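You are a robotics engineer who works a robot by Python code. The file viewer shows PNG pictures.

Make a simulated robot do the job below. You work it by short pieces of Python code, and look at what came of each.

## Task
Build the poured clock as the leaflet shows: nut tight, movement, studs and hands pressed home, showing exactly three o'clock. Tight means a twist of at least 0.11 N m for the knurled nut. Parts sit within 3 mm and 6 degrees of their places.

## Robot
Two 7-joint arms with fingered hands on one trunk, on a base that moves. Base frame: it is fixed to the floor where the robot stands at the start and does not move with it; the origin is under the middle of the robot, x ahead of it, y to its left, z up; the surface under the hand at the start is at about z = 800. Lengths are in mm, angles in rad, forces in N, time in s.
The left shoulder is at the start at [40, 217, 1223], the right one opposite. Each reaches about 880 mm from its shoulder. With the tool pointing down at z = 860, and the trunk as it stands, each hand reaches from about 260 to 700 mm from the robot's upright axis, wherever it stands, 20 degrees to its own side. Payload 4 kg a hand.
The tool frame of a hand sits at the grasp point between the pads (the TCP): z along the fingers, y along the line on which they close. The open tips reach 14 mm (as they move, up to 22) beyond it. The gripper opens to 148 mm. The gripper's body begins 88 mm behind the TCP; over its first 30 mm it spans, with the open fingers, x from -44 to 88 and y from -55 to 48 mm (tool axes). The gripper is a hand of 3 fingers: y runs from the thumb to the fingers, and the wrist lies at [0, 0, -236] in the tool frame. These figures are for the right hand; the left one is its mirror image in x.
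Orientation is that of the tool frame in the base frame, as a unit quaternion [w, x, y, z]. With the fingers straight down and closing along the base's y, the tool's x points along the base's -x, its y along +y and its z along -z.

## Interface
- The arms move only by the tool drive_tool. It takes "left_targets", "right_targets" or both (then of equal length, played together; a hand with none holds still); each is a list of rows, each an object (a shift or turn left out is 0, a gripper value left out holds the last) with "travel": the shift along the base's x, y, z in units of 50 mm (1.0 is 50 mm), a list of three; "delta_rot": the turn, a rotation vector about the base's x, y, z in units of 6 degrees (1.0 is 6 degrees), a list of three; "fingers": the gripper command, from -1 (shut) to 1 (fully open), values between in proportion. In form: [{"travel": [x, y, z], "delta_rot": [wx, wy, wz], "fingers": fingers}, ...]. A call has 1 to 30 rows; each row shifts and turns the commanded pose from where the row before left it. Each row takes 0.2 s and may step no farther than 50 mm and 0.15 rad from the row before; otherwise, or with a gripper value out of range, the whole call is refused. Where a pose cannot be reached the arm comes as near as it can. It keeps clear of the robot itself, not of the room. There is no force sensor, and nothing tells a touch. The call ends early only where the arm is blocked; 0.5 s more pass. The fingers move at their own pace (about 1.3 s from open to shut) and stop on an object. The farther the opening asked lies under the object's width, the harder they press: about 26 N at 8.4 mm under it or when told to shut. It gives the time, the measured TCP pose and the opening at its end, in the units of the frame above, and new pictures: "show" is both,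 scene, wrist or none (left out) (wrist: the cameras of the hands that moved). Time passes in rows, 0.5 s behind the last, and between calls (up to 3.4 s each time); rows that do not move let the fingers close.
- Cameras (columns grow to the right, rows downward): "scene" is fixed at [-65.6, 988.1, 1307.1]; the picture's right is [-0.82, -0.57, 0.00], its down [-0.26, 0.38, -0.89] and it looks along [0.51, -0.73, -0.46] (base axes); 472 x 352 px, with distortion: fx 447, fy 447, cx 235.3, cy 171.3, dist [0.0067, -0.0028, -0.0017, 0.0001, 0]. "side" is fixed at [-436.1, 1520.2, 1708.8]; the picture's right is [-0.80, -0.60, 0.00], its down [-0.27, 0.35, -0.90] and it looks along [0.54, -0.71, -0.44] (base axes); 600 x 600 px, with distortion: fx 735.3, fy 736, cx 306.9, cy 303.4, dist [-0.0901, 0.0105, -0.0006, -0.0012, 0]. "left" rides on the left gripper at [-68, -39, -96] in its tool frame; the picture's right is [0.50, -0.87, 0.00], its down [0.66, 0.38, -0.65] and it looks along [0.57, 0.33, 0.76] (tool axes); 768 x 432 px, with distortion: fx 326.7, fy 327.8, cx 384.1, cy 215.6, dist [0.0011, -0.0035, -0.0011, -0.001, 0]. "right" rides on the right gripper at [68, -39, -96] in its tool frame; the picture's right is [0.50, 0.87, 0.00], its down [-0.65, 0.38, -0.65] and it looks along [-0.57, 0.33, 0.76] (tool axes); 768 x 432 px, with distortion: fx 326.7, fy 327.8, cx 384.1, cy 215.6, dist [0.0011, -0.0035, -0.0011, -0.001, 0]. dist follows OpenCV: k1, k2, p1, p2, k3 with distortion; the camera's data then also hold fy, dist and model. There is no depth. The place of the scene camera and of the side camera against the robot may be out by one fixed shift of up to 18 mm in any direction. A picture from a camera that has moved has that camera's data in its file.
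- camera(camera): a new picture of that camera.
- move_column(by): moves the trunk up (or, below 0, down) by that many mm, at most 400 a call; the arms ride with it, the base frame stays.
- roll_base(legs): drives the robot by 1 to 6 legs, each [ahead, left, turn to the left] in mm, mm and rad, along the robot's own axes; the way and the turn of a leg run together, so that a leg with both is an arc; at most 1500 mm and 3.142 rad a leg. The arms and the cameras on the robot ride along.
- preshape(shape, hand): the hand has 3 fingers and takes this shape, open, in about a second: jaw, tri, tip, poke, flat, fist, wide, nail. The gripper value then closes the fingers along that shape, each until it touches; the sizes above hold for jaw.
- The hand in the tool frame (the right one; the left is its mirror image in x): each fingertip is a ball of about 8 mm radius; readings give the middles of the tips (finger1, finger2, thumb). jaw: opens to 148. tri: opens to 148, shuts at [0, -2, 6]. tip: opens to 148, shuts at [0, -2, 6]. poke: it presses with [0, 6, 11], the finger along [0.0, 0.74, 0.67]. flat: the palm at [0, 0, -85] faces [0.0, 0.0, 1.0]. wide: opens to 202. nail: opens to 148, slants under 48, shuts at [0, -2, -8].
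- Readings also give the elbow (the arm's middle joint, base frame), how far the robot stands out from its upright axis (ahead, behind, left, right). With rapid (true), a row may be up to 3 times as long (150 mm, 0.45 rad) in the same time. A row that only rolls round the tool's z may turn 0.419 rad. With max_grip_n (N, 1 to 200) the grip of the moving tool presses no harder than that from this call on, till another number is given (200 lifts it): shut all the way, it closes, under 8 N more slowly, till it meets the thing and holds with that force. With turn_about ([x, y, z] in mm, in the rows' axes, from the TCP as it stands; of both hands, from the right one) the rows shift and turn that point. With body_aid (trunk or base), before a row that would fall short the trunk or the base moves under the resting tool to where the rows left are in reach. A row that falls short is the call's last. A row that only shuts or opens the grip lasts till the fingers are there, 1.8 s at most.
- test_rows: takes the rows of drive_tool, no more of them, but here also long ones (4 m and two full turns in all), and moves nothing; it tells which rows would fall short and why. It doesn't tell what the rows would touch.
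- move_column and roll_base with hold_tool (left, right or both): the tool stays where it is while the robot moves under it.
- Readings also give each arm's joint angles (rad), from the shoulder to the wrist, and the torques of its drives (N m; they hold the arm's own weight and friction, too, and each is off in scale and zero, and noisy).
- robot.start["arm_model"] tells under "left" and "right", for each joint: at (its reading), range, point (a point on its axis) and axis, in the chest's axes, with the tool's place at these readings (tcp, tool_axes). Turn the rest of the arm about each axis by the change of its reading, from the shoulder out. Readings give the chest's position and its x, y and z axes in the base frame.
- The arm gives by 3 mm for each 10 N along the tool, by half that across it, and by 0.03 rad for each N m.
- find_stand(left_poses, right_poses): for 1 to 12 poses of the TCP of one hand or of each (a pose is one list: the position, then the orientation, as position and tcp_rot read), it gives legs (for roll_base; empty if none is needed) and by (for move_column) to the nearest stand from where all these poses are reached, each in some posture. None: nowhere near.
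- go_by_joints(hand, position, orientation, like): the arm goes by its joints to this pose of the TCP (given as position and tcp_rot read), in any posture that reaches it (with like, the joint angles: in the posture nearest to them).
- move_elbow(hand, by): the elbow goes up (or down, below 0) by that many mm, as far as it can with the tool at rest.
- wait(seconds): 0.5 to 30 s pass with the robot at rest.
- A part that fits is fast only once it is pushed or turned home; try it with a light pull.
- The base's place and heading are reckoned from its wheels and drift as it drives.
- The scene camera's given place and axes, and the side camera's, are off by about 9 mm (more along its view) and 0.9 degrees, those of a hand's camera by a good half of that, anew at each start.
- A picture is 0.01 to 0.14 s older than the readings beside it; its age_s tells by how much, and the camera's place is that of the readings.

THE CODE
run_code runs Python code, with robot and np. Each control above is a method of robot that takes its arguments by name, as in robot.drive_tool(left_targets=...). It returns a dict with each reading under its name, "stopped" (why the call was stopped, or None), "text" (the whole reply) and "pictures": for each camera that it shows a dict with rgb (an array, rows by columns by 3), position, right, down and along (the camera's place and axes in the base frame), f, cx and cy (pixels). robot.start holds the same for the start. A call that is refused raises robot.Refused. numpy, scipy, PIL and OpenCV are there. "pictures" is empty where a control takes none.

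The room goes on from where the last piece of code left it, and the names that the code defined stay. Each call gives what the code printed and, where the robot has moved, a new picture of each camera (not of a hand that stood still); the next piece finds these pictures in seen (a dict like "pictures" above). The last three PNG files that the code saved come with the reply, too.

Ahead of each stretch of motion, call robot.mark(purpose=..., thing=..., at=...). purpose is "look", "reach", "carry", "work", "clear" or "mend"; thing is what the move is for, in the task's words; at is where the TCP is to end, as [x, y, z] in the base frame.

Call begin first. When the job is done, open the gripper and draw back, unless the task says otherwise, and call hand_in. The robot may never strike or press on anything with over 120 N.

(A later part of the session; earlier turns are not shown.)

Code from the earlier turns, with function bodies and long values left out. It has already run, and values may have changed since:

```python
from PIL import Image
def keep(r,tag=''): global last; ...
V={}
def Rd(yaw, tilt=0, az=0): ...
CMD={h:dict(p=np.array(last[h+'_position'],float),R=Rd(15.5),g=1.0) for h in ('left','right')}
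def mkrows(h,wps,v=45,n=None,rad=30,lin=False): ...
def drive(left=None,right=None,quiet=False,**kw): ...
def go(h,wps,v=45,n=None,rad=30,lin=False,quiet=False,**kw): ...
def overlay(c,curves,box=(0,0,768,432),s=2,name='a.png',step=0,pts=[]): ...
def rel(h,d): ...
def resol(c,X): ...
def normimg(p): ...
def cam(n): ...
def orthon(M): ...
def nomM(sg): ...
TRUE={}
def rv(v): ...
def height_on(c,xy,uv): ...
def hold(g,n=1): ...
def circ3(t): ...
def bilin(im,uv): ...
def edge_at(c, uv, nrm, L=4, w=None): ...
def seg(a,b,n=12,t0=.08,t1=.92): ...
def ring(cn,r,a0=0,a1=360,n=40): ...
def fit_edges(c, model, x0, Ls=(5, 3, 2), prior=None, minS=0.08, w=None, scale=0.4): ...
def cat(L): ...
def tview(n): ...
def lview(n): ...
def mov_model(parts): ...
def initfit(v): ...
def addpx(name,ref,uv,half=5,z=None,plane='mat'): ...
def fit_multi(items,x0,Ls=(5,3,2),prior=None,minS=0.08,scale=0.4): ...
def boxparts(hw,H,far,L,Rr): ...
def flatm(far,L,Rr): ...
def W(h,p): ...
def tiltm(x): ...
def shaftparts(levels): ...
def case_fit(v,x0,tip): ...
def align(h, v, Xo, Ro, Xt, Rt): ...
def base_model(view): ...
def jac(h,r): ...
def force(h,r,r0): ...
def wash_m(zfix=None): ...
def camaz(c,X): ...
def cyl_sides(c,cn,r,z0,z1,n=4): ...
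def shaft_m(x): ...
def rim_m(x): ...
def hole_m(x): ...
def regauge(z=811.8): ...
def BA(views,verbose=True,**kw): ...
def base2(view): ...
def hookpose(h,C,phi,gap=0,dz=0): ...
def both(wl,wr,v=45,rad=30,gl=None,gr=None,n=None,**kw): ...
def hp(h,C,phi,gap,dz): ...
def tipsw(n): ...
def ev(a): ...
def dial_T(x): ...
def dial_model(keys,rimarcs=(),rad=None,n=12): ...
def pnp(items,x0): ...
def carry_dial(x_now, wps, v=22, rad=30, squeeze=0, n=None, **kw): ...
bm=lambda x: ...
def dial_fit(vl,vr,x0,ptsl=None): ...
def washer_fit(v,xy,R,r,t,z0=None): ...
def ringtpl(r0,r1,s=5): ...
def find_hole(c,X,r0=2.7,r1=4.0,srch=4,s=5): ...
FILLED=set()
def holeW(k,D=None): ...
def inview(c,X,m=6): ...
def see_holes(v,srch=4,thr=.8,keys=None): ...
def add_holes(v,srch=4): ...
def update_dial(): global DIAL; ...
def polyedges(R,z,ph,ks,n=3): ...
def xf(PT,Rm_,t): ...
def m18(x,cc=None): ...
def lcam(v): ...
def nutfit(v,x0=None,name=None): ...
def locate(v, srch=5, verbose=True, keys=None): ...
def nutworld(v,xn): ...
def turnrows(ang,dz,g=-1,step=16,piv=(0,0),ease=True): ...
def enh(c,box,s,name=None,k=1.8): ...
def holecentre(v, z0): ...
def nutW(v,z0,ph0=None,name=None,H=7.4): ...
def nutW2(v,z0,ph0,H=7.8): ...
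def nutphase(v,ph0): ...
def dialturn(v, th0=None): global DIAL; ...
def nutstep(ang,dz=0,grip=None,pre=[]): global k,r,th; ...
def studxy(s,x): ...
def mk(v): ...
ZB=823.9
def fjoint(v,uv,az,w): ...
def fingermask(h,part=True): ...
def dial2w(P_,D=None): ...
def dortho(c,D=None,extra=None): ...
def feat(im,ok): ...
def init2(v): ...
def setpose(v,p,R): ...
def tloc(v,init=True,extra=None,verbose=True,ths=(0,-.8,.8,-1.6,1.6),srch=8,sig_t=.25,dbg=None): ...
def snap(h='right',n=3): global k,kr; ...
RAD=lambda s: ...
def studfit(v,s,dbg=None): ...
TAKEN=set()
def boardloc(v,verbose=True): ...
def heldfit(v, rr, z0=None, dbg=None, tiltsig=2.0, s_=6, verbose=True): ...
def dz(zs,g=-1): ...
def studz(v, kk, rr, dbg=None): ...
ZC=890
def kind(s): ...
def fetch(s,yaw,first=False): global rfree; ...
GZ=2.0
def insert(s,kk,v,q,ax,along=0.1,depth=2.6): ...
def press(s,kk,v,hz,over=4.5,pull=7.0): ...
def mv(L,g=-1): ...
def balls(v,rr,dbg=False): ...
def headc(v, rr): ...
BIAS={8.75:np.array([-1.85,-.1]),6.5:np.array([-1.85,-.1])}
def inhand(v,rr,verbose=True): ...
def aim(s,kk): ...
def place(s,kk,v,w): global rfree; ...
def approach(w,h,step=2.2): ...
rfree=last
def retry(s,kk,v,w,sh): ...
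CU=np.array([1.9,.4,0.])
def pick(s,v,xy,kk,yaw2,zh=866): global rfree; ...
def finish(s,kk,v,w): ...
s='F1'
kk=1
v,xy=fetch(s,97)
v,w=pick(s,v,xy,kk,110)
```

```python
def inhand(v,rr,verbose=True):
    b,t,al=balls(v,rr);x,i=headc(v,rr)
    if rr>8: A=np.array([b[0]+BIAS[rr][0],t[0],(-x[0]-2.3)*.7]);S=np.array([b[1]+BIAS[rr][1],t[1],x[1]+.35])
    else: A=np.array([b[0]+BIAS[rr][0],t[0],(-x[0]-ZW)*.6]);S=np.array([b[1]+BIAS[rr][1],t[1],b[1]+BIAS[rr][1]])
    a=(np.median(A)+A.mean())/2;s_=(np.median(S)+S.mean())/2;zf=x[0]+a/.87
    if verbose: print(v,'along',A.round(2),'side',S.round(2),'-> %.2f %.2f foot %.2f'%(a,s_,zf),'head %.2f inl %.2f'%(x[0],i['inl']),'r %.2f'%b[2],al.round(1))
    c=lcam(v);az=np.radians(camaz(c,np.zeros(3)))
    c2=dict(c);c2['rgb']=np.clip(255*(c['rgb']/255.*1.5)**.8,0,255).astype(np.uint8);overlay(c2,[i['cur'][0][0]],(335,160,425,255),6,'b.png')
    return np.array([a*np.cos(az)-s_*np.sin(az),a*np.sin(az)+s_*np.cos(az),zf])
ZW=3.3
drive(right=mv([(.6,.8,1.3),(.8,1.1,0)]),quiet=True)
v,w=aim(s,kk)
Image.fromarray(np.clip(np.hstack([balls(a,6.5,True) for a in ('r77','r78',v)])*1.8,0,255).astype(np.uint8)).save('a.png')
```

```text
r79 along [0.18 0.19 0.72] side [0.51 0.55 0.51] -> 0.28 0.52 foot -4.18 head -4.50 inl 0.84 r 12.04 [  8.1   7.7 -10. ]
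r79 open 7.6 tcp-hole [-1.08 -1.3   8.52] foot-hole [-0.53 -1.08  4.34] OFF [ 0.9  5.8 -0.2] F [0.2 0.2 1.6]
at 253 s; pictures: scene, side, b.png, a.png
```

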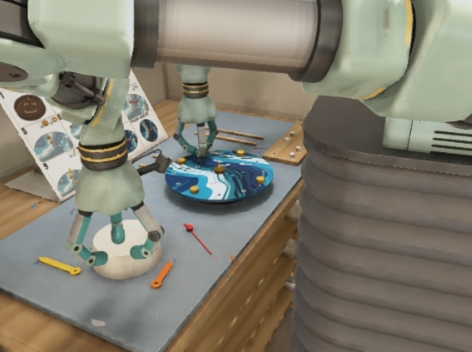

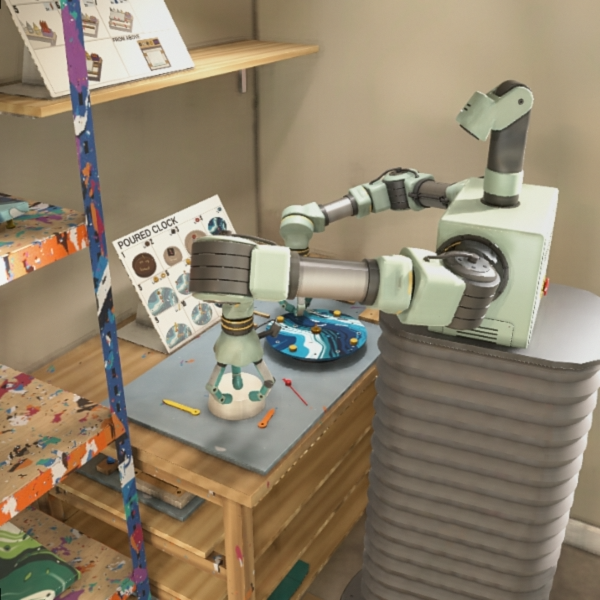

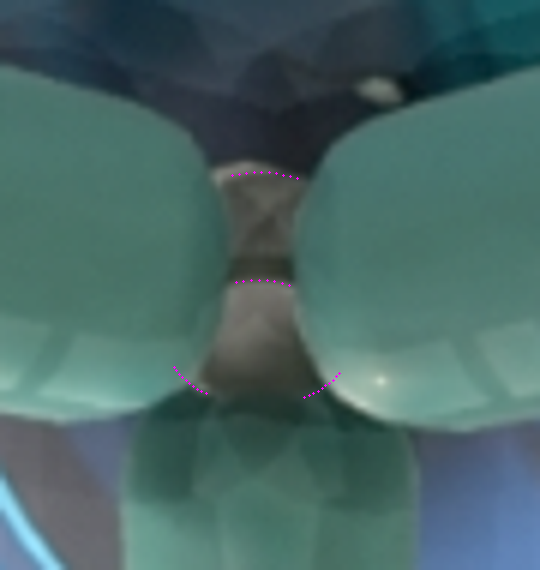

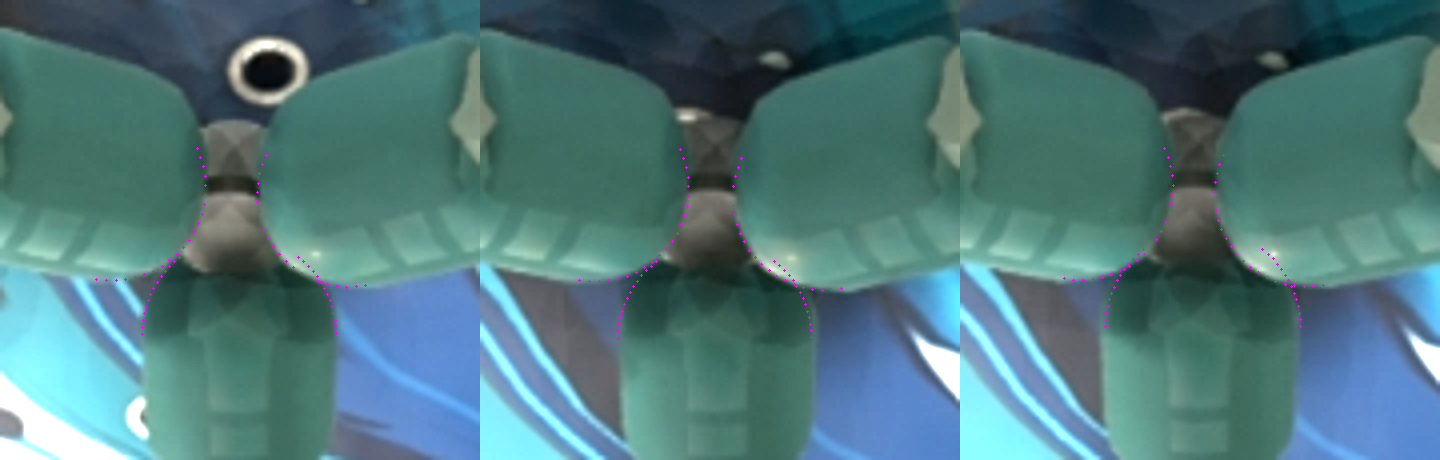

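```python
drive(right=mv([(.4,1.3,.3)]),quiet=True,max_grip_n=5)
v,w=aim(s,kk)
```

```text
r80 along [-0.85  0.28  0.42] side [0.49 0.96 0.49] -> 0.12 0.56 foot -3.86 head -4.00 inl 0.87 r 12.54 [  7.7   7.8 -11.5]
r80 open 8.4 tcp-hole [-0.54  1.2   8.93] foot-hole [-0.09  1.55  5.07] OFF [ 1.   7.  -0.1] F [ 0.1 -0.1  2.2]
at 254 s; pictures: scene, side, b.png
```

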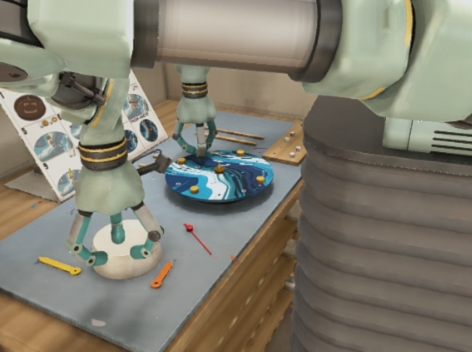

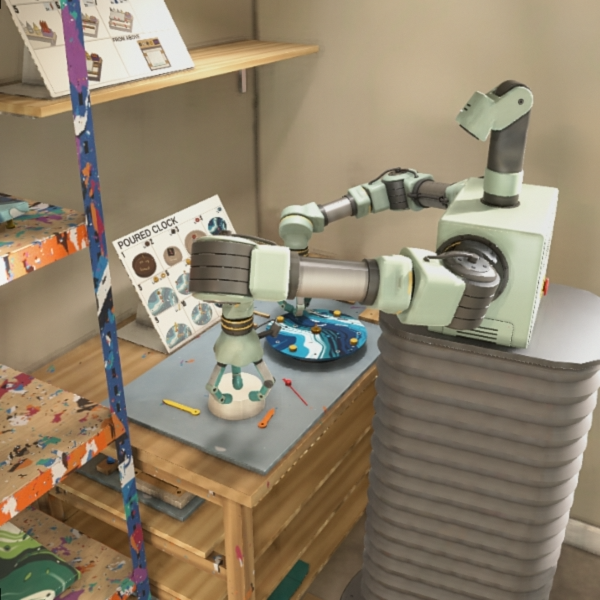

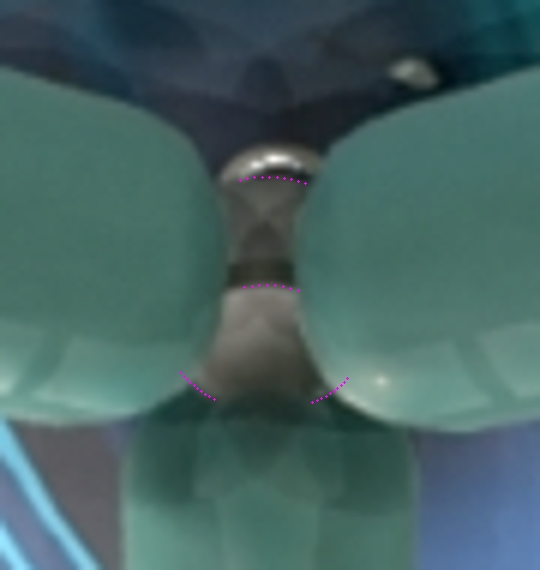

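```python
z0=TRUE[v][0][2]-2.6
drive(right=mv([(0,-.5,0),(.05,-.5,-.3),(0,-.1,-1.0),(0,0,-1.3)]),quiet=True)
v,w=aim(s,kk);print('short',TRUE[v][0][2]-z0);hz=studz(v,kk,6.5)
```

```text
r81 along [-0.54  0.7   0.73] side [0.51 1.15 0.51] -> 0.50 0.62 foot -3.94 head -4.52 inl 0.81 r 12.52 [  7.7   8.  -11.2]
r81 open 8.7 tcp-hole [-1.21 -0.22  6.67] foot-hole [-0.43 -0.06  2.72] OFF [0.3 6.7 0.3] F [0.5 0.4 1.4]
short 0.3303271316279961
r81 head over dial 2.94 side 0.23 inl 0.78
at 255 s; pictures: scene, side, b.png
```

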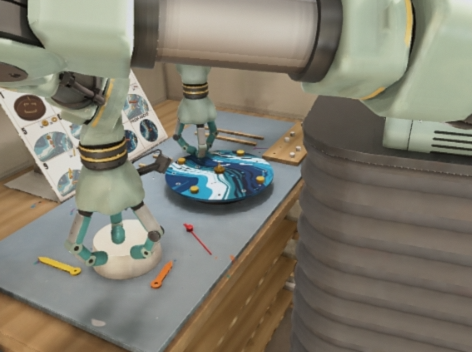

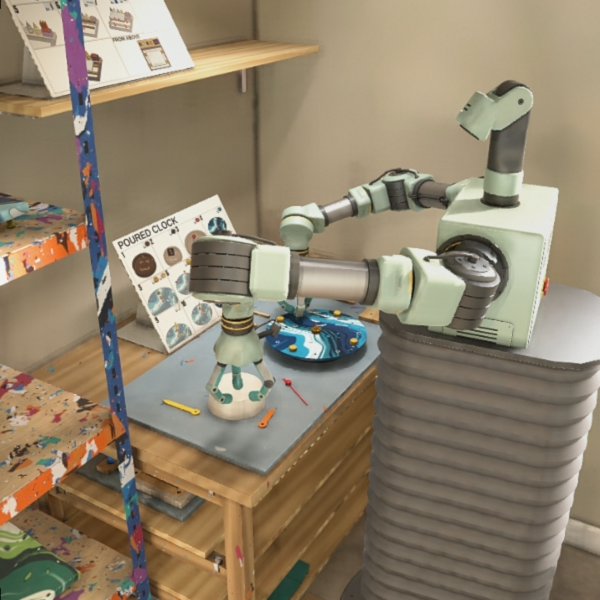

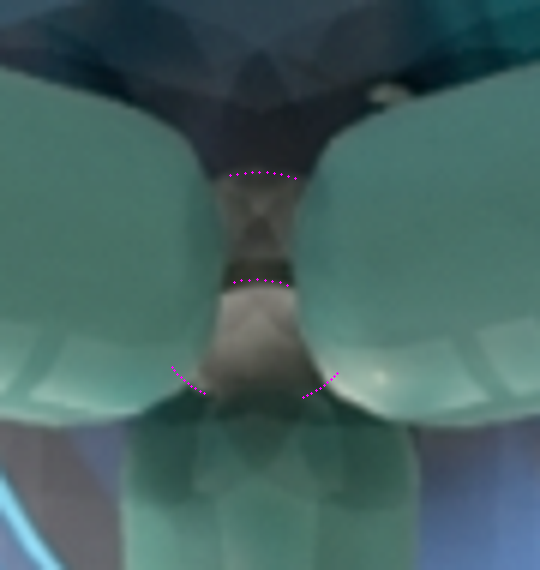

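```python
def press(s,kk,v,hz,over=5.4,pull=7.7):
    D=hz+over;n=int(np.ceil(D/2));Hh=holeW(kk)
    r=drive(right=dz([-D/n]*n),quiet=True,max_grip_n=10);F1=force('right',r,rfree)
    v1=snap();tloc(v1,verbose=False,sig_t=.6);h1=studz(v1,kk,RAD(s));print('press F',F1,'tcp-hole',(TRUE[v1][0]-Hh).round(2))
    r=drive(right=dz([pull*.36,pull*.36,pull*.28]),quiet=True);F2=force('right',r,rfree)
    v2=snap();tloc(v2,verbose=False,sig_t=1.);h2=studz(v2,kk,RAD(s));print('pull F',F2,'tcp-hole',(TRUE[v2][0]-Hh).round(2),'read z',r['right_position'][2],'cmd z %.1f'%CMD['right']['p'][2],'open',r['right_opening'])
    Image.fromarray(np.hstack([enh(V[a],(335,160,425,255),5,k=1.8) for a in (v,v1,v2)])).save('c.png')
    return h1,h2,F2
h1,h2,F2=press(s,kk,v,2.8)
```

```text
r82 head over dial -0.14 side 0.18 inl 0.89
press F [-0.3 -0.5 -5.7] tcp-hole [-0.91  0.16  2.78]
r83 head over dial -0.10 side 0.19 inl 0.76
pull F [ 0.6 -0.3  6. ] tcp-hole [-0.83  0.1   3.34] read z 852.1 cmd z 854.1 open 8.5
at 257 s; pictures: scene, side, c.png
```

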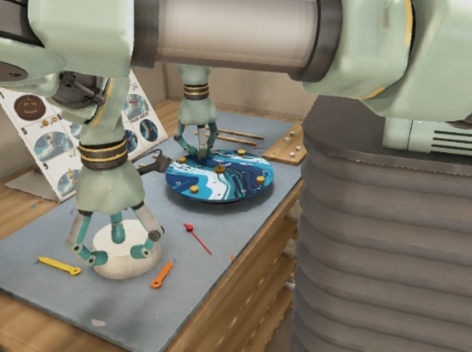

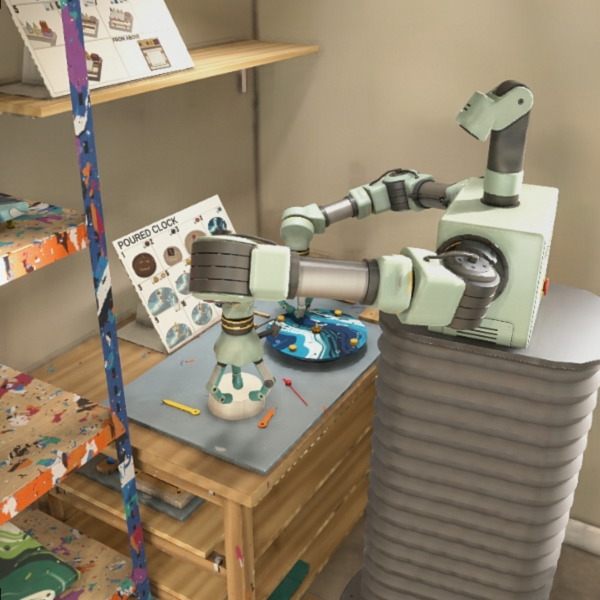

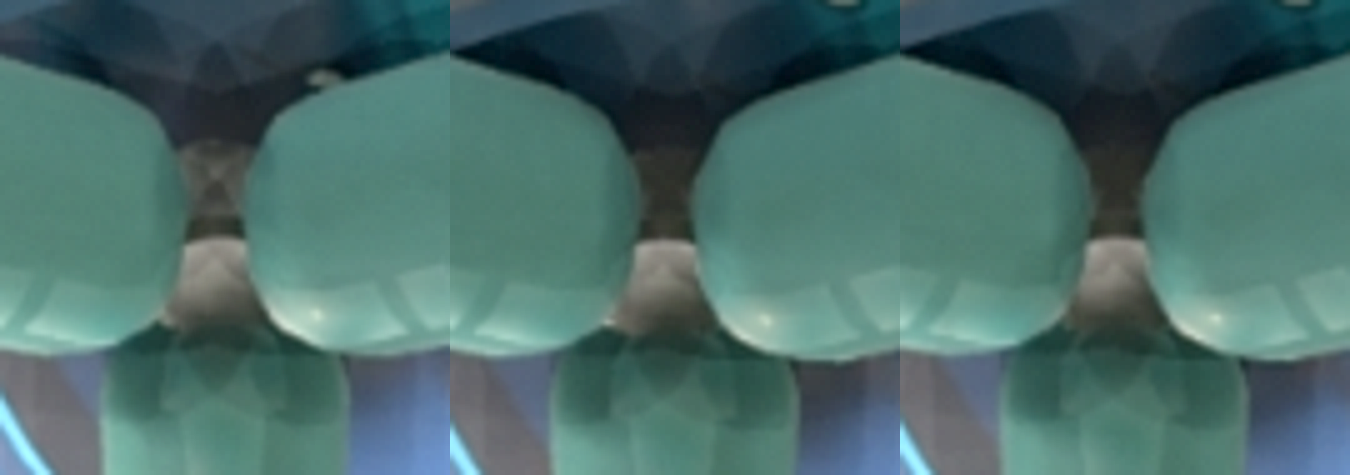

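```python
FILLED.add(1)
BIAS[6.5]=np.array([-1.2,-.2]);ZW=2.2;GZ=1.4
def settle(w,h,step=2.0,bias=(0,0)):
    # smooth sideways correction over the first rows of a descent
    D=h-w[2];d=-(w[:2]+bias);n=max(3,int(np.ceil(-D/step))+1)
    fl=np.zeros(n);fl[:3]=(.45,.4,.15) if n>3 else (.55,.45,0);fz=np.ones(n);fz[:2]=(.25,.5);fz/=fz.sum()
    return drive(right=mv([(d[0]*a,d[1]*a,D*b) for a,b in zip(fl,fz)]),quiet=True)
def pick(s,v,xy,kk,yaw2,zh=866):
    global rfree,OBSOFF
    p=rel('right',np.array([*xy,ZB+GZ])-TRUE[v][0]-[.8,.2,0])
    r=go('right',[(p+[0,0,10],None,None),(p,None,None)],v=8,rad=6,quiet=True)
    v=snap(n=2);boardloc(v,False);xy,im=studfit(v,s,'a.png');e=np.array([*xy,ZB+GZ])-TRUE[v][0];print('before grip: off',(-e).round(2))
    if np.abs(e).max()>3: raise RuntimeError('off')
    pre=mv([e*.9],CMD['right']['g']) if np.abs(e).max()>.9 else []
    r=drive(right=pre+hold(-1,1),max_grip_n=6,quiet=True)
    print('grip',r['right_opening'],r['right_fingertips'])
    if abs(r['right_opening']-(2*RAD(s)-2.2))>2.5: raise RuntimeError('odd grip')
    TAKEN.add(s);Hh=holeW(kk)
    robot.mark(purpose='carry',thing=kind(s),at=[*map(float,Hh[:2]),850.0])
    lift=dz([3,7,12]);p0=CMD['right']['p'].copy();CMD['right']['p']=p0+[0,0,22]
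    o=Hh[:2]-offmap(Hh)
    wps=[([p0[0],p0[1],ZC+2],None,-1),([*o,ZC+2],Rd(yaw2),-1),([*o,zh],Rd(yaw2),-1)]
    rows,_=mkrows('right',wps,46,None,20);CMD['right']['p']=p0
    r=drive(right=lift+rows,quiet=True);rfree=r
    v,w=aim(s,kk);o1=(TRUE[v][0]-CMD['right']['p'])[:2]
    rfree=settle(w,7.3,step=2.4,bias=.7*(offmap(Hh)-o1))
    v,w=aim(s,kk);OBSOFF=[(TRUE[v][0]-CMD['right']['p'])[:2]]
    return v,w
OM={3:(1.1,3.4),6:(0.1,4.2),12:(0.05,5.9),9:(-1.5,5.7),1:(.75,6.5)}
def offmap(Hh):
    w=np.array([1/(np.linalg.norm(holeW(a)[:2]-Hh[:2])+20)**2 for a in OM]);return w@np.array(list(OM.values()))/w.sum()
def finish(s,kk,v,w):
    def bias(): return np.mean(OBSOFF+[OBSOFF[-1]*.5+offmap(holeW(kk))*.5],0)-OBSOFF[-1]
    if np.hypot(*w[:2])>1.3 and w[2]>6.4:
        settle(w,5.9,bias=bias());v,w=aim(s,kk);OBSOFF.append((TRUE[v][0]-CMD['right']['p'])[:2])
    robot.mark(purpose='work',thing=kind(s),at=[*map(float,holeW(kk)[:2]),850.0])
    z0=TRUE[v][0][2]-(w[2]-2.4);settle(w,2.4,step=1.7,bias=bias())
    v,w=aim(s,kk);hz=studz(v,kk,RAD(s));sh=TRUE[v][0][2]-z0;F=force('right',last,rfree);print('short %.2f'%sh)
    if sh>1.1 or F[2]<-2.5 or w[2]>3.7: print('NOT IN');return v,w,False
    OM[kk]=tuple(np.mean(OBSOFF+[(TRUE[v][0]-CMD['right']['p'])[:2]],0))
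    h1,h2,F2=press(s,kk,v,(hz+w[2])/2,over=5.4,pull=7.7)
    ok=h1<.5 and h2<.5;print('home' if ok else 'CHECK')
    if ok: FILLED.add(kk)
    return v,w,ok
prev=s;s='F3';kk=2
v,xy=fetch(s,97)
v,w=pick(s,v,xy,kk,96)
```

```text
elbow [254.7, -184.5, 1198.2] wall gap 148 q7 0.178 open 25.1
r84 ['F3', 'F4', 'N2', 'N4'] shift [-0.14  0.26 -0.31] sd [0.07 0.05 0.12] inl 0.89 tcp [464.01 -49.6  846.53]
F3 at [463.4  -52.64   6.48] vs grid [-0.02 -0.1 ] inl 0.98 n 42 med 0.21
tcp-stud [ 0.61  3.04 22.63] OFF [ 0.6  6.9 -0.3]
F3 at [463.45 -52.63   6.54] vs grid [ 0.03 -0.09] inl 0.90 n 42 med 0.15
before grip: off [-2.55 -0.79  0.16]
grip 10.5 [[11.5, 5.8, -8.8], [-10.6, 6.7, -8.7], [-0.3, -12.4, -9.3]]
r86 along [0.33 0.13 0.17] side [-0.53 -0.27 -0.53] -> 0.19 -0.48 foot -2.27 head -2.49 inl 0.89 r 12.66 [  7.1   8.4 -11.1]
r86 open 9.7 tcp-hole [-0.52  1.62 19.79] foot-hole [-0.81  1.18 17.52] OFF [0.1 6.7 2. ] F [0. 0. 0.]
r87 along [ 0.55 -0.12  0.28] side [-0.48  0.18 -0.48] -> 0.26 -0.37 foot -2.37 head -2.66 inl 0.95 r 12.58 [  8.    8.4 -10.8]
r87 open 9.5 tcp-hole [0.77 1.93 7.92] foot-hole [0.62 1.51 5.55] OFF [1.  7.  0.4] F [0. 0. 0.]
at 269 s; pictures: scene, right, side, a.png, b.png
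```

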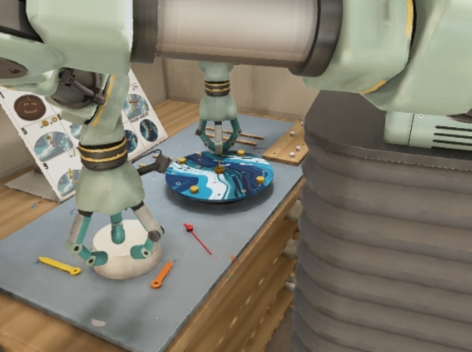

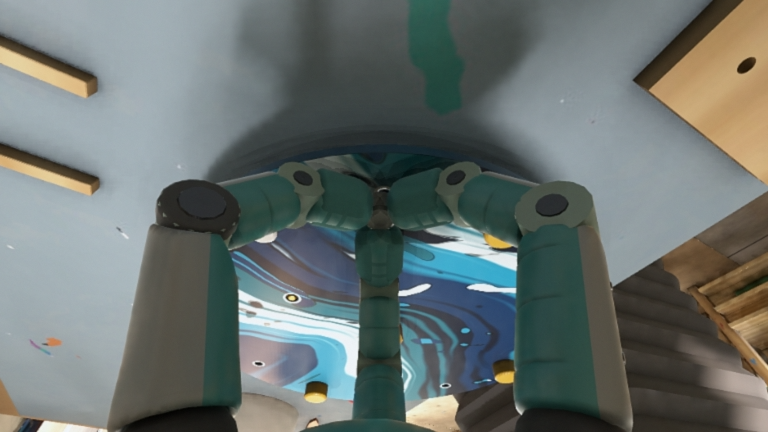

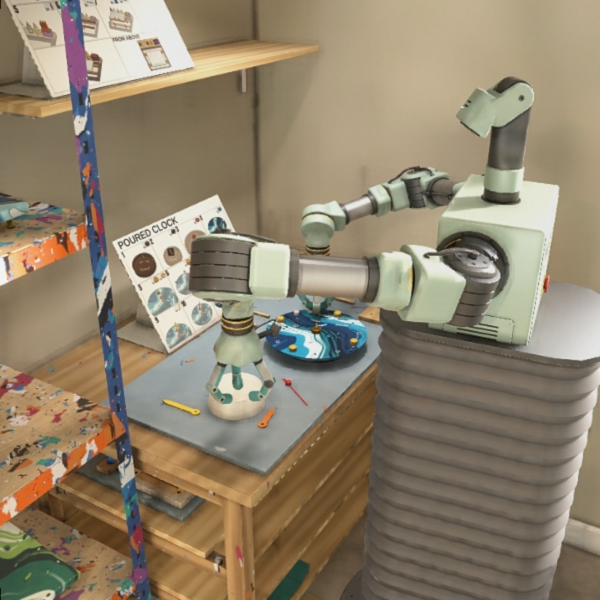

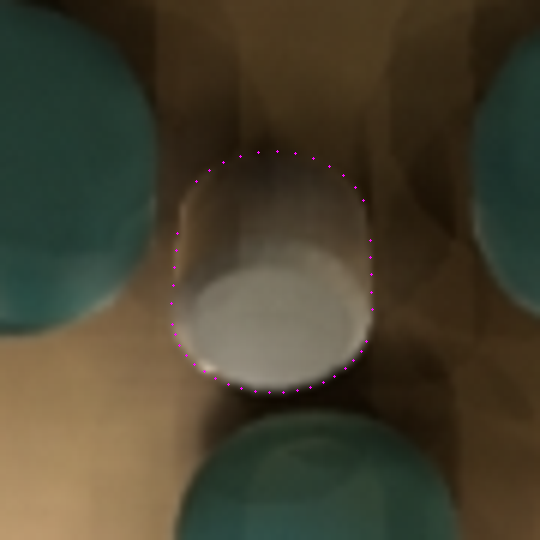

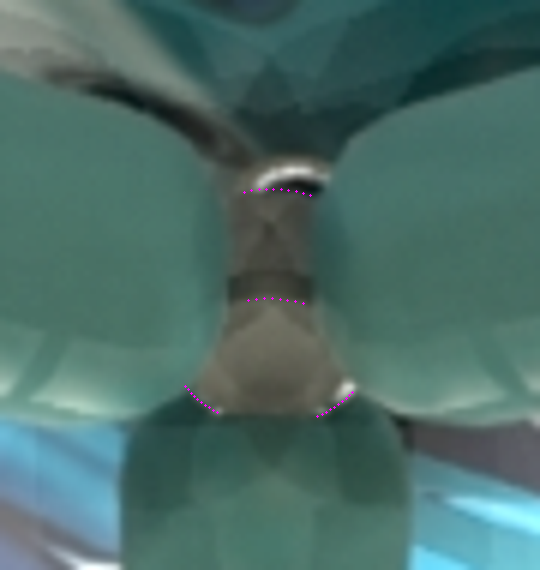

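```python
OM[3]=(1.,6.);OM[6]=(0.,5.5)
def settle(w,h,step=2.0,bias=(0,0)):
    D=h-w[2];d=-(w[:2]+bias);low=w[2]<6.8 and h<5;n=max(4 if low else 3,int(np.ceil(-D/step))+1+low)
    fl=np.zeros(n);fl[:3]=(.5,.4,.1) if n>3 else (.55,.45,0);fz=np.ones(n);fz[:2]=(0,.2) if low else (.25,.5);fz/=fz.sum()
    return drive(right=mv([(d[0]*a,d[1]*a,D*b) for a,b in zip(fl,fz)]),quiet=True)
v,w,ok=finish(s,kk,v,w)
```

```text
r88 along [ 0.71 -0.12  0.25] side [-0.53  0.18 -0.53] -> 0.27 -0.41 foot -2.32 head -2.62 inl 1.00 r 12.63 [  7.7   8.3 -10.7]
r88 open 9.5 tcp-hole [0.54 1.4  6.36] foot-hole [0.36 0.94 4.04] OFF [1.3 7.8 2. ] F [-0.4  1.  -0.8]
r88 head over dial 4.62 side 1.03 inl 0.92
short 1.59
NOT IN
at 271 s; pictures: scene, side, b.png
```

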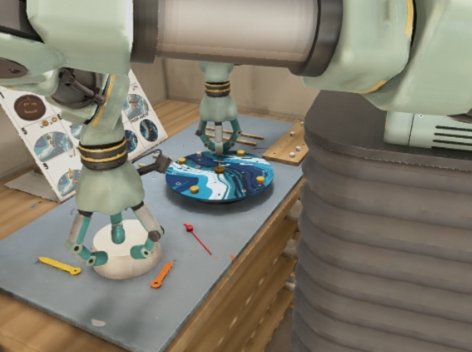

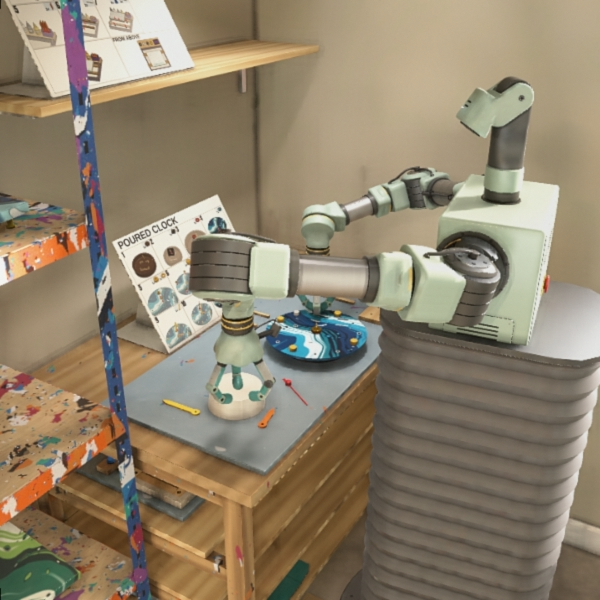

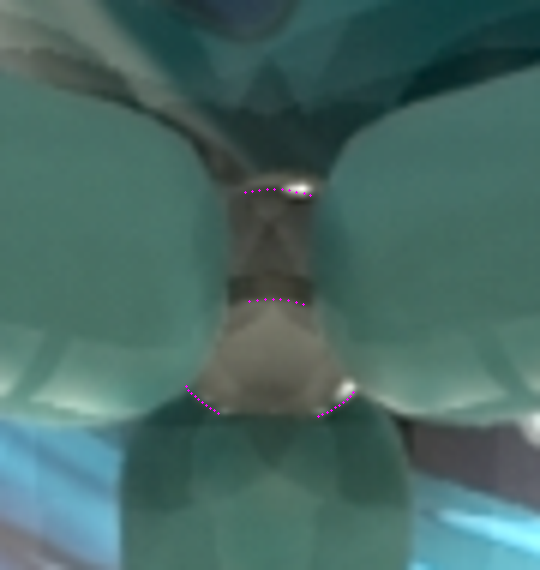

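```python
z0=TRUE[v][0][2]-1.6-.5
drive(right=mv([(-.2,-.5,0),(-.1,-.35,0),(0,0,-.5)]),quiet=True)
v,w=aim(s,kk);print('short',TRUE[v][0][2]-z0);hz=studz(v,kk,6.5)
```

```text
r89 along [ 0.45 -0.12  0.4 ] side [-0.44  0.18 -0.44] -> 0.32 -0.34 foot -2.50 head -2.86 inl 1.00 r 12.68 [  7.6   8.3 -11. ]
r89 open 9.4 tcp-hole [-0.02  0.03  4.11] foot-hole [-0.11 -0.43  1.62] OFF [1.  7.3 0.2] F [-0.2 -0.2  0.5]
short -0.1443230457722393
r89 head over dial 1.22 side -0.24 inl 0.97
at 271 s; pictures: scene, side, b.png
```

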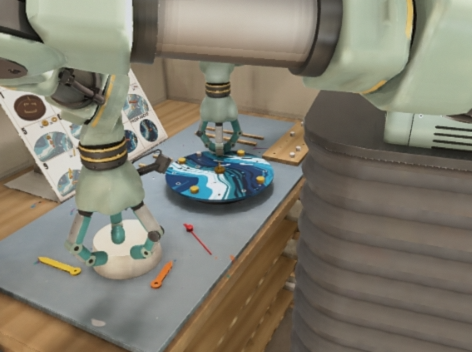

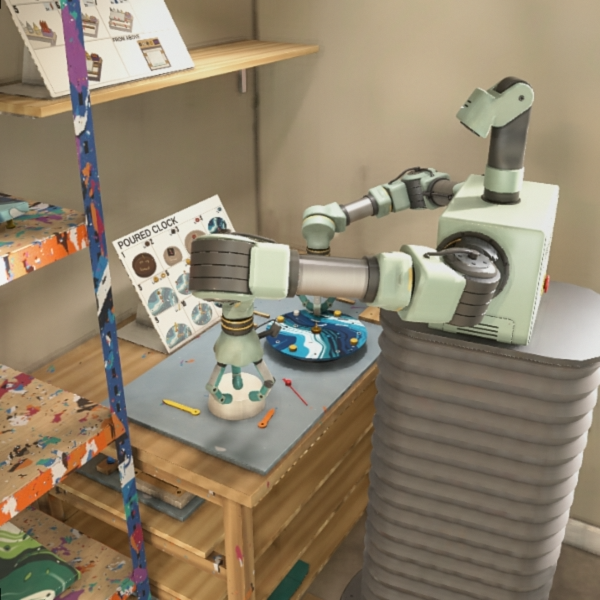

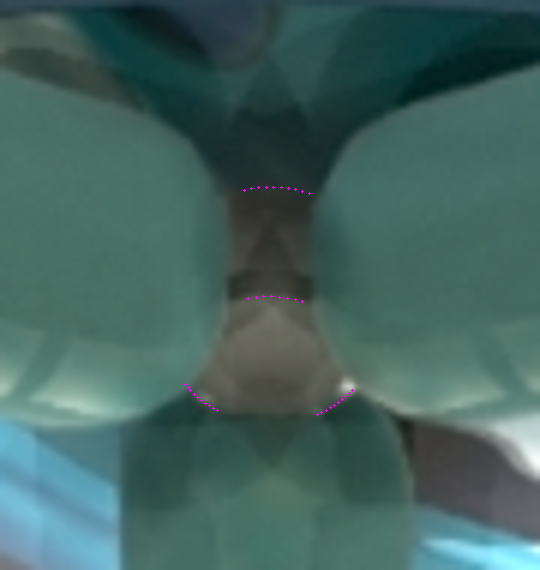

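```python
OM[2]=(1.0,7.2)
def finish(s,kk,v,w):
    def bias(): return .5*(np.mean(OBSOFF+[OBSOFF[-1]*.5+offmap(holeW(kk))*.5],0)-OBSOFF[-1])
    if np.hypot(*w[:2])>1.3 and w[2]>6.4:
        settle(w,6.0,bias=bias());v,w=aim(s,kk);OBSOFF.append((TRUE[v][0]-CMD['right']['p'])[:2])
    robot.mark(purpose='work',thing=kind(s),at=[*map(float,holeW(kk)[:2]),850.0])
    z0=TRUE[v][0][2]-(w[2]-2.4);settle(w,2.4,step=1.7,bias=bias())
    for it in range(2):
        v,w=aim(s,kk);hz=studz(v,kk,RAD(s));sh=TRUE[v][0][2]-z0;F=force('right',last,rfree);print('short %.2f'%sh)
        bad=sh>1.1 or F[2]<-2.5 or w[2]>3.7
        if not bad: break
        if it==1 or np.hypot(*w[:2])>1.8 or np.hypot(*w[:2])<.5: print('NOT IN');return v,w,False
        drive(right=mv([(-w[0]*.55,-w[1]*.55,.3),(-w[0]*.4,-w[1]*.4,0),(0,0,-.6)]),quiet=True);z0-=.3
    OM[kk]=tuple(np.mean(OBSOFF+[(TRUE[v][0]-CMD['right']['p'])[:2]],0))
    h1,h2,F2=press(s,kk,v,(hz+w[2])/2,over=5.4,pull=7.7)
    ok=h1<.5 and h2<.5 and F2[2]>2.5;print('home' if ok else 'CHECK')
    if ok: FILLED.add(kk)
    return v,w,ok
h1,h2,F2=press(s,kk,v,1.4)
if h1<.5 and h2<.5 and F2[2]>2.5:
    FILLED.add(2);prev=s;s='N1';kk=4
    v,xy=fetch(s,157)
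    v,w=pick(s,v,xy,kk,156,zh=865)
```

```text
r90 head over dial -0.05 side 0.06 inl 0.92
press F [ 1.3  0.6 -8.5] tcp-hole [0.14 0.42 0.54]
r91 head over dial 0.07 side 0.08 inl 0.78
pull F [-1.  -1.   5.7] tcp-hole [-0.24  0.45  2.52] read z 850.9 cmd z 853.0 open 10.1
elbow [262.8, -176.5, 1191.5] wall gap 155 q7 -0.464 open 24.8
r92 ['N1', 'N4'] shift [-0.54  1.04  0.08] sd [0.09 0.08 0.1 ] inl 0.90 tcp [400.97  32.75 846.25]
N1 at [402.69  30.1    6.51] vs grid [0.27 0.03] inl 1.00 n 42 med 0.18
tcp-stud [-1.71  2.66 22.35] OFF [-1.4  6.7 -0.6]
N1 at [402.81  30.13   6.56] vs grid [0.39 0.06] inl 1.00 n 42 med 0.11
before grip: off [-0.69 -0.32  0.16]
grip 10.3 [[10.6, 6.0, -8.1], [-11.0, 6.2, -9.2], [0.6, -13.5, -8.9]]
r94 along [-0.23  0.37 -0.75] side [-0.13  0.77 -0.13] -> -0.22 0.02 foot -1.21 head -0.96 inl 1.00 r 12.88 [  7.6   8.  -11.9]
r94 open 9.8 tcp-hole [-0.68 -0.22 15.42] foot-hole [-0.9  -0.23 14.22] OFF [-0.1  5.9 -1.3] F [0. 0. 0.]
r95 along [ 0.24  0.37 -0.7 ] side [-0.07  0.77 -0.07] -> 0.10 0.07 foot -0.91 head -1.03 inl 0.97 r 12.66 [  7.8   8.  -11.2]
r95 open 9.7 tcp-hole [0.25 0.24 9.52] foot-hole [0.35 0.31 8.6 ] OFF [ 0.5  6.3 -0.3] F [0. 0. 0.]
at 284 s; pictures: scene, right, side, c.png, a.png, b.png
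```

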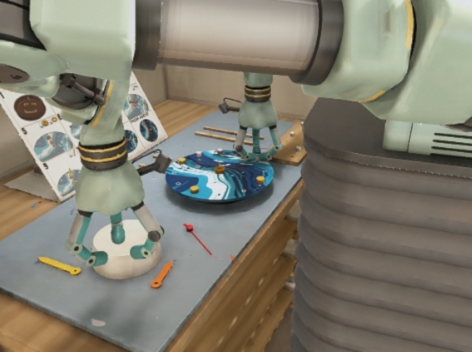

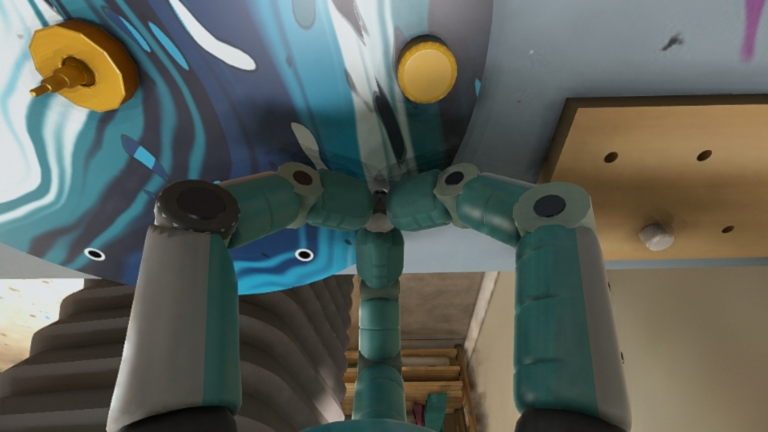

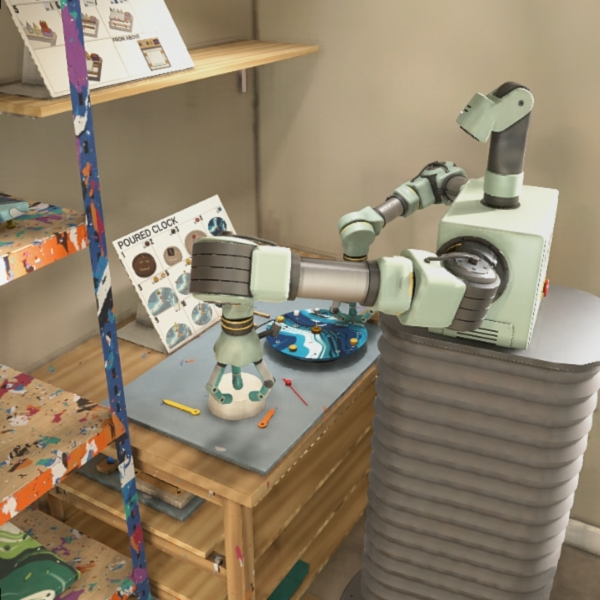

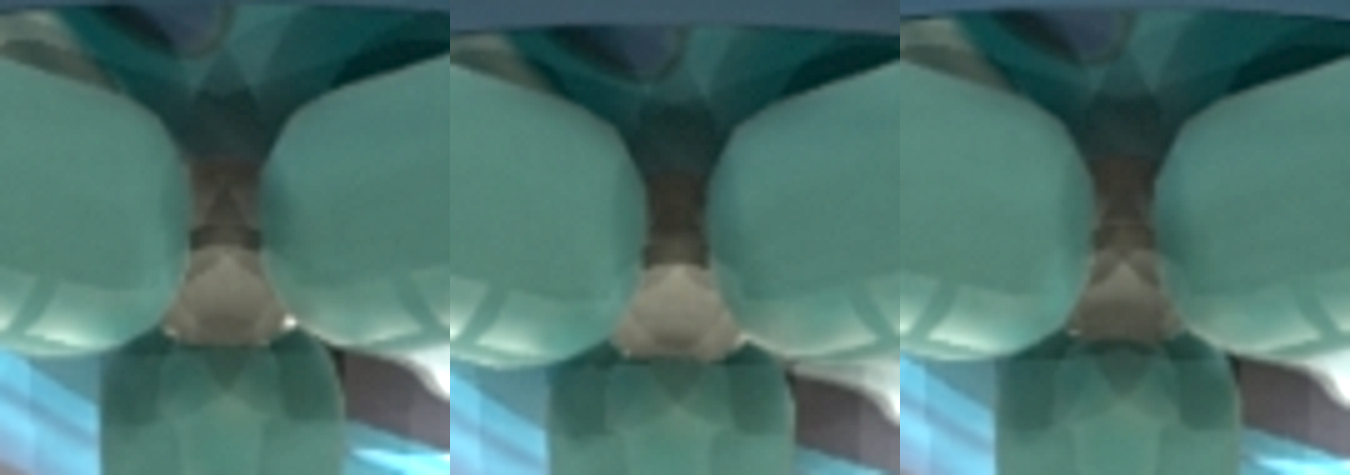

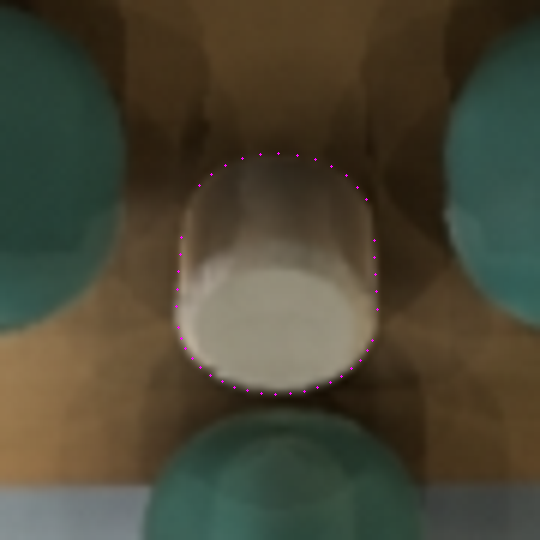

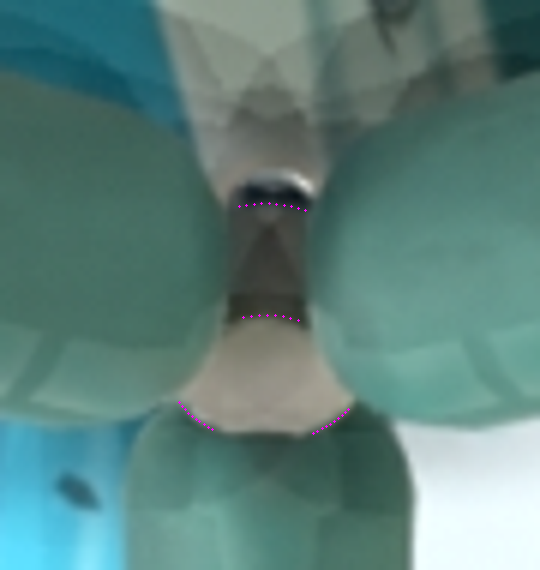

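```python
v,w,ok=finish(s,kk,v,w)
```

```text
r96 along [ 0.03  0.37 -0.76] side [-0.08  0.77 -0.08] -> -0.04 0.06 foot -0.98 head -0.93 inl 1.00 r 12.73 [  7.6   7.8 -11.5]
r96 open 9.8 tcp-hole [ 0.38 -0.55  3.93] foot-hole [ 0.33 -0.49  2.95] OFF [0.9 5.8 0.3] F [-0.2 -0.1  0.3]
r96 head over dial 2.62 side -0.40 inl 1.00
short 0.62
r97 head over dial 0.16 side -0.09 inl 1.00
press F [ 1.3  0.7 -9.2] tcp-hole [ 0.31 -0.36 -0.59]
r98 head over dial 0.21 side -0.09 inl 0.95
pull F [-1.3 -0.4  5.4] tcp-hole [ 0.11 -0.42  1.34] read z 849.7 cmd z 851.4 open 10.5
home
at 287 s; pictures: scene, right, side, b.png, c.png
```

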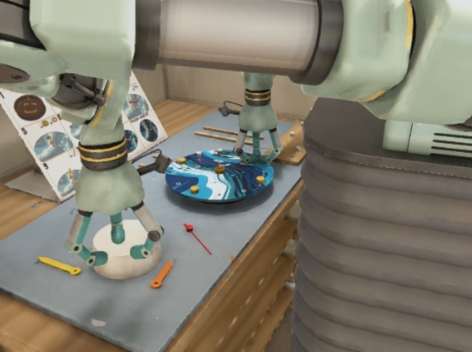

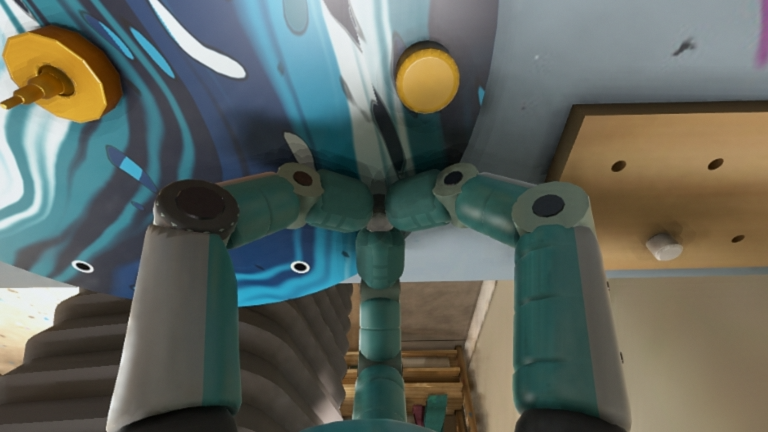

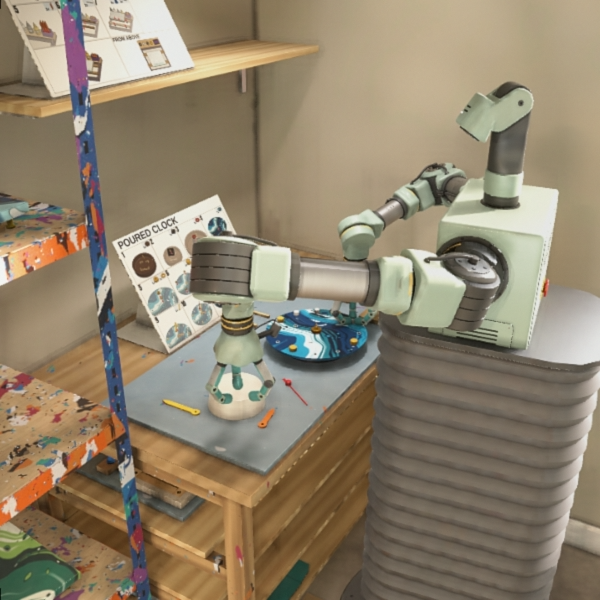

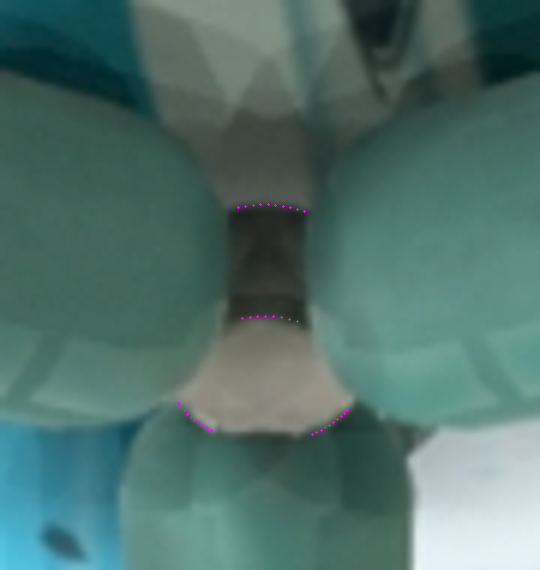

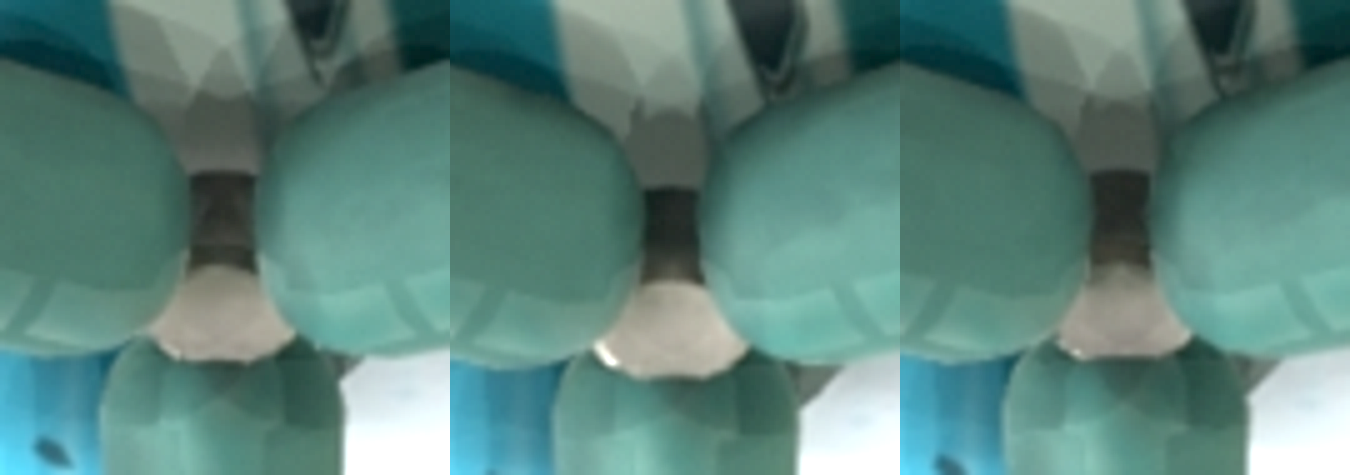

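```python
GZ=1.7;ZW=2.0
prev=s;s='N2';kk=5
v,xy=fetch(s,157)
v,w=pick(s,v,xy,kk,140,zh=865)
if np.hypot(*w[:2])<2.5 and w[2]>5.3: v,w,ok=finish(s,kk,v,w)
```

```text
elbow [237.0, -187.9, 1200.3] wall gap 147 q7 -0.627 open 24.7
r99 ['F4', 'N2'] shift [ 0.03  0.15 -0.08] sd [0.06 0.1  0.12] inl 0.88 tcp [408.61 -11.16 845.28]
N2 at [408.4  -14.33   6.5 ] vs grid [0.23 0.11] inl 1.00 n 42 med 0.13
tcp-stud [ 0.21  3.17 21.38] OFF [ 0.4  7.3 -1.5]
N2 at [408.37 -14.33   6.57] vs grid [0.2  0.11] inl 0.95 n 42 med 0.15
before grip: off [-1.08 -0.68  1.03]
grip 10.8 [[10.1, 4.9, -9.1], [-11.5, 6.2, -9.5], [0.0, -12.3, -9.9]]
r101 along [-0.39 -0.85 -0.94] side [-0.54  0.61 -0.54] -> -0.79 -0.35 foot -1.33 head -0.43 inl 0.95 r 12.89 [  7.1   8.4 -12.1]
r101 open 10.6 tcp-hole [ 0.33 -2.15 18.32] foot-hole [-0.51 -2.35 16.99] OFF [0.7 3.8 1.6] F [0. 0. 0.]
r102 along [ 0.12 -0.85 -0.97] side [-0.64  0.61 -0.64] -> -0.71 -0.43 foot -1.20 head -0.39 inl 1.00 r 12.63 [  7.    8.6 -11.3]
r102 open 10.6 tcp-hole [ 2.15 -0.73  8.68] foot-hole [ 1.38 -1.03  7.48] OFF [1.8 4.4 1.6] F [0. 0. 0.]
r103 along [ 0.07 -0.85 -0.96] side [-0.52  0.61 -0.52] -> -0.72 -0.33 foot -1.22 head -0.39 inl 0.89 r 12.60 [  7.1   6.2 -11.3]
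r103 open 10.6 tcp-hole [-0.25  0.11  7.42] foot-hole [-1.01 -0.09  6.21] OFF [0.6 4.4 1.8] F [ 0.3  0.8 -2.1]
r104 along [ 0.37 -0.85 -0.97] side [-0.25  0.61 -0.25] -> -0.67 -0.11 foot -1.15 head -0.38 inl 1.00 r 12.50 [  7.2   8.4 -10.9]
r104 open 10.6 tcp-hole [1.26 1.01 4.22] foot-hole [0.58 1.02 3.08] OFF [1.3 5.3 2.4] F [ 0.8  1.3 -3.1]
r104 head over dial 3.19 side 0.96 inl 0.89
short 0.61
r105 along [ 0.45 -0.79 -1.01] side [-0.11  0.74 -0.11] -> -0.62 0.03 foot -1.03 head -0.31 inl 0.97 r 12.51 [  7.3   8.5 -10.9]
r105 open 10.7 tcp-hole [ 0.73 -0.32  3.16] foot-hole [ 0.13 -0.18  2.13] OFF [1.3 4.9 1.7] F [ 0.9  0.5 -2.3]
r105 head over dial 2.05 side -0.06 inl 0.97
short -0.16
r106 head over dial 0.10 side -0.04 inl 0.92
press F [  1.9   1.1 -10.3] tcp-hole [ 0.35  0.13 -1.12]
r107 head over dial 0.01 side 0.08 inl 0.95
pull F [ 0.3 -0.5  4.2] tcp-hole [0.3  0.13 0.44] read z 849.1 cmd z 849.9 open 10.6
home
at 303 s; pictures: scene, right, side, a.png, b.png, c.png
```

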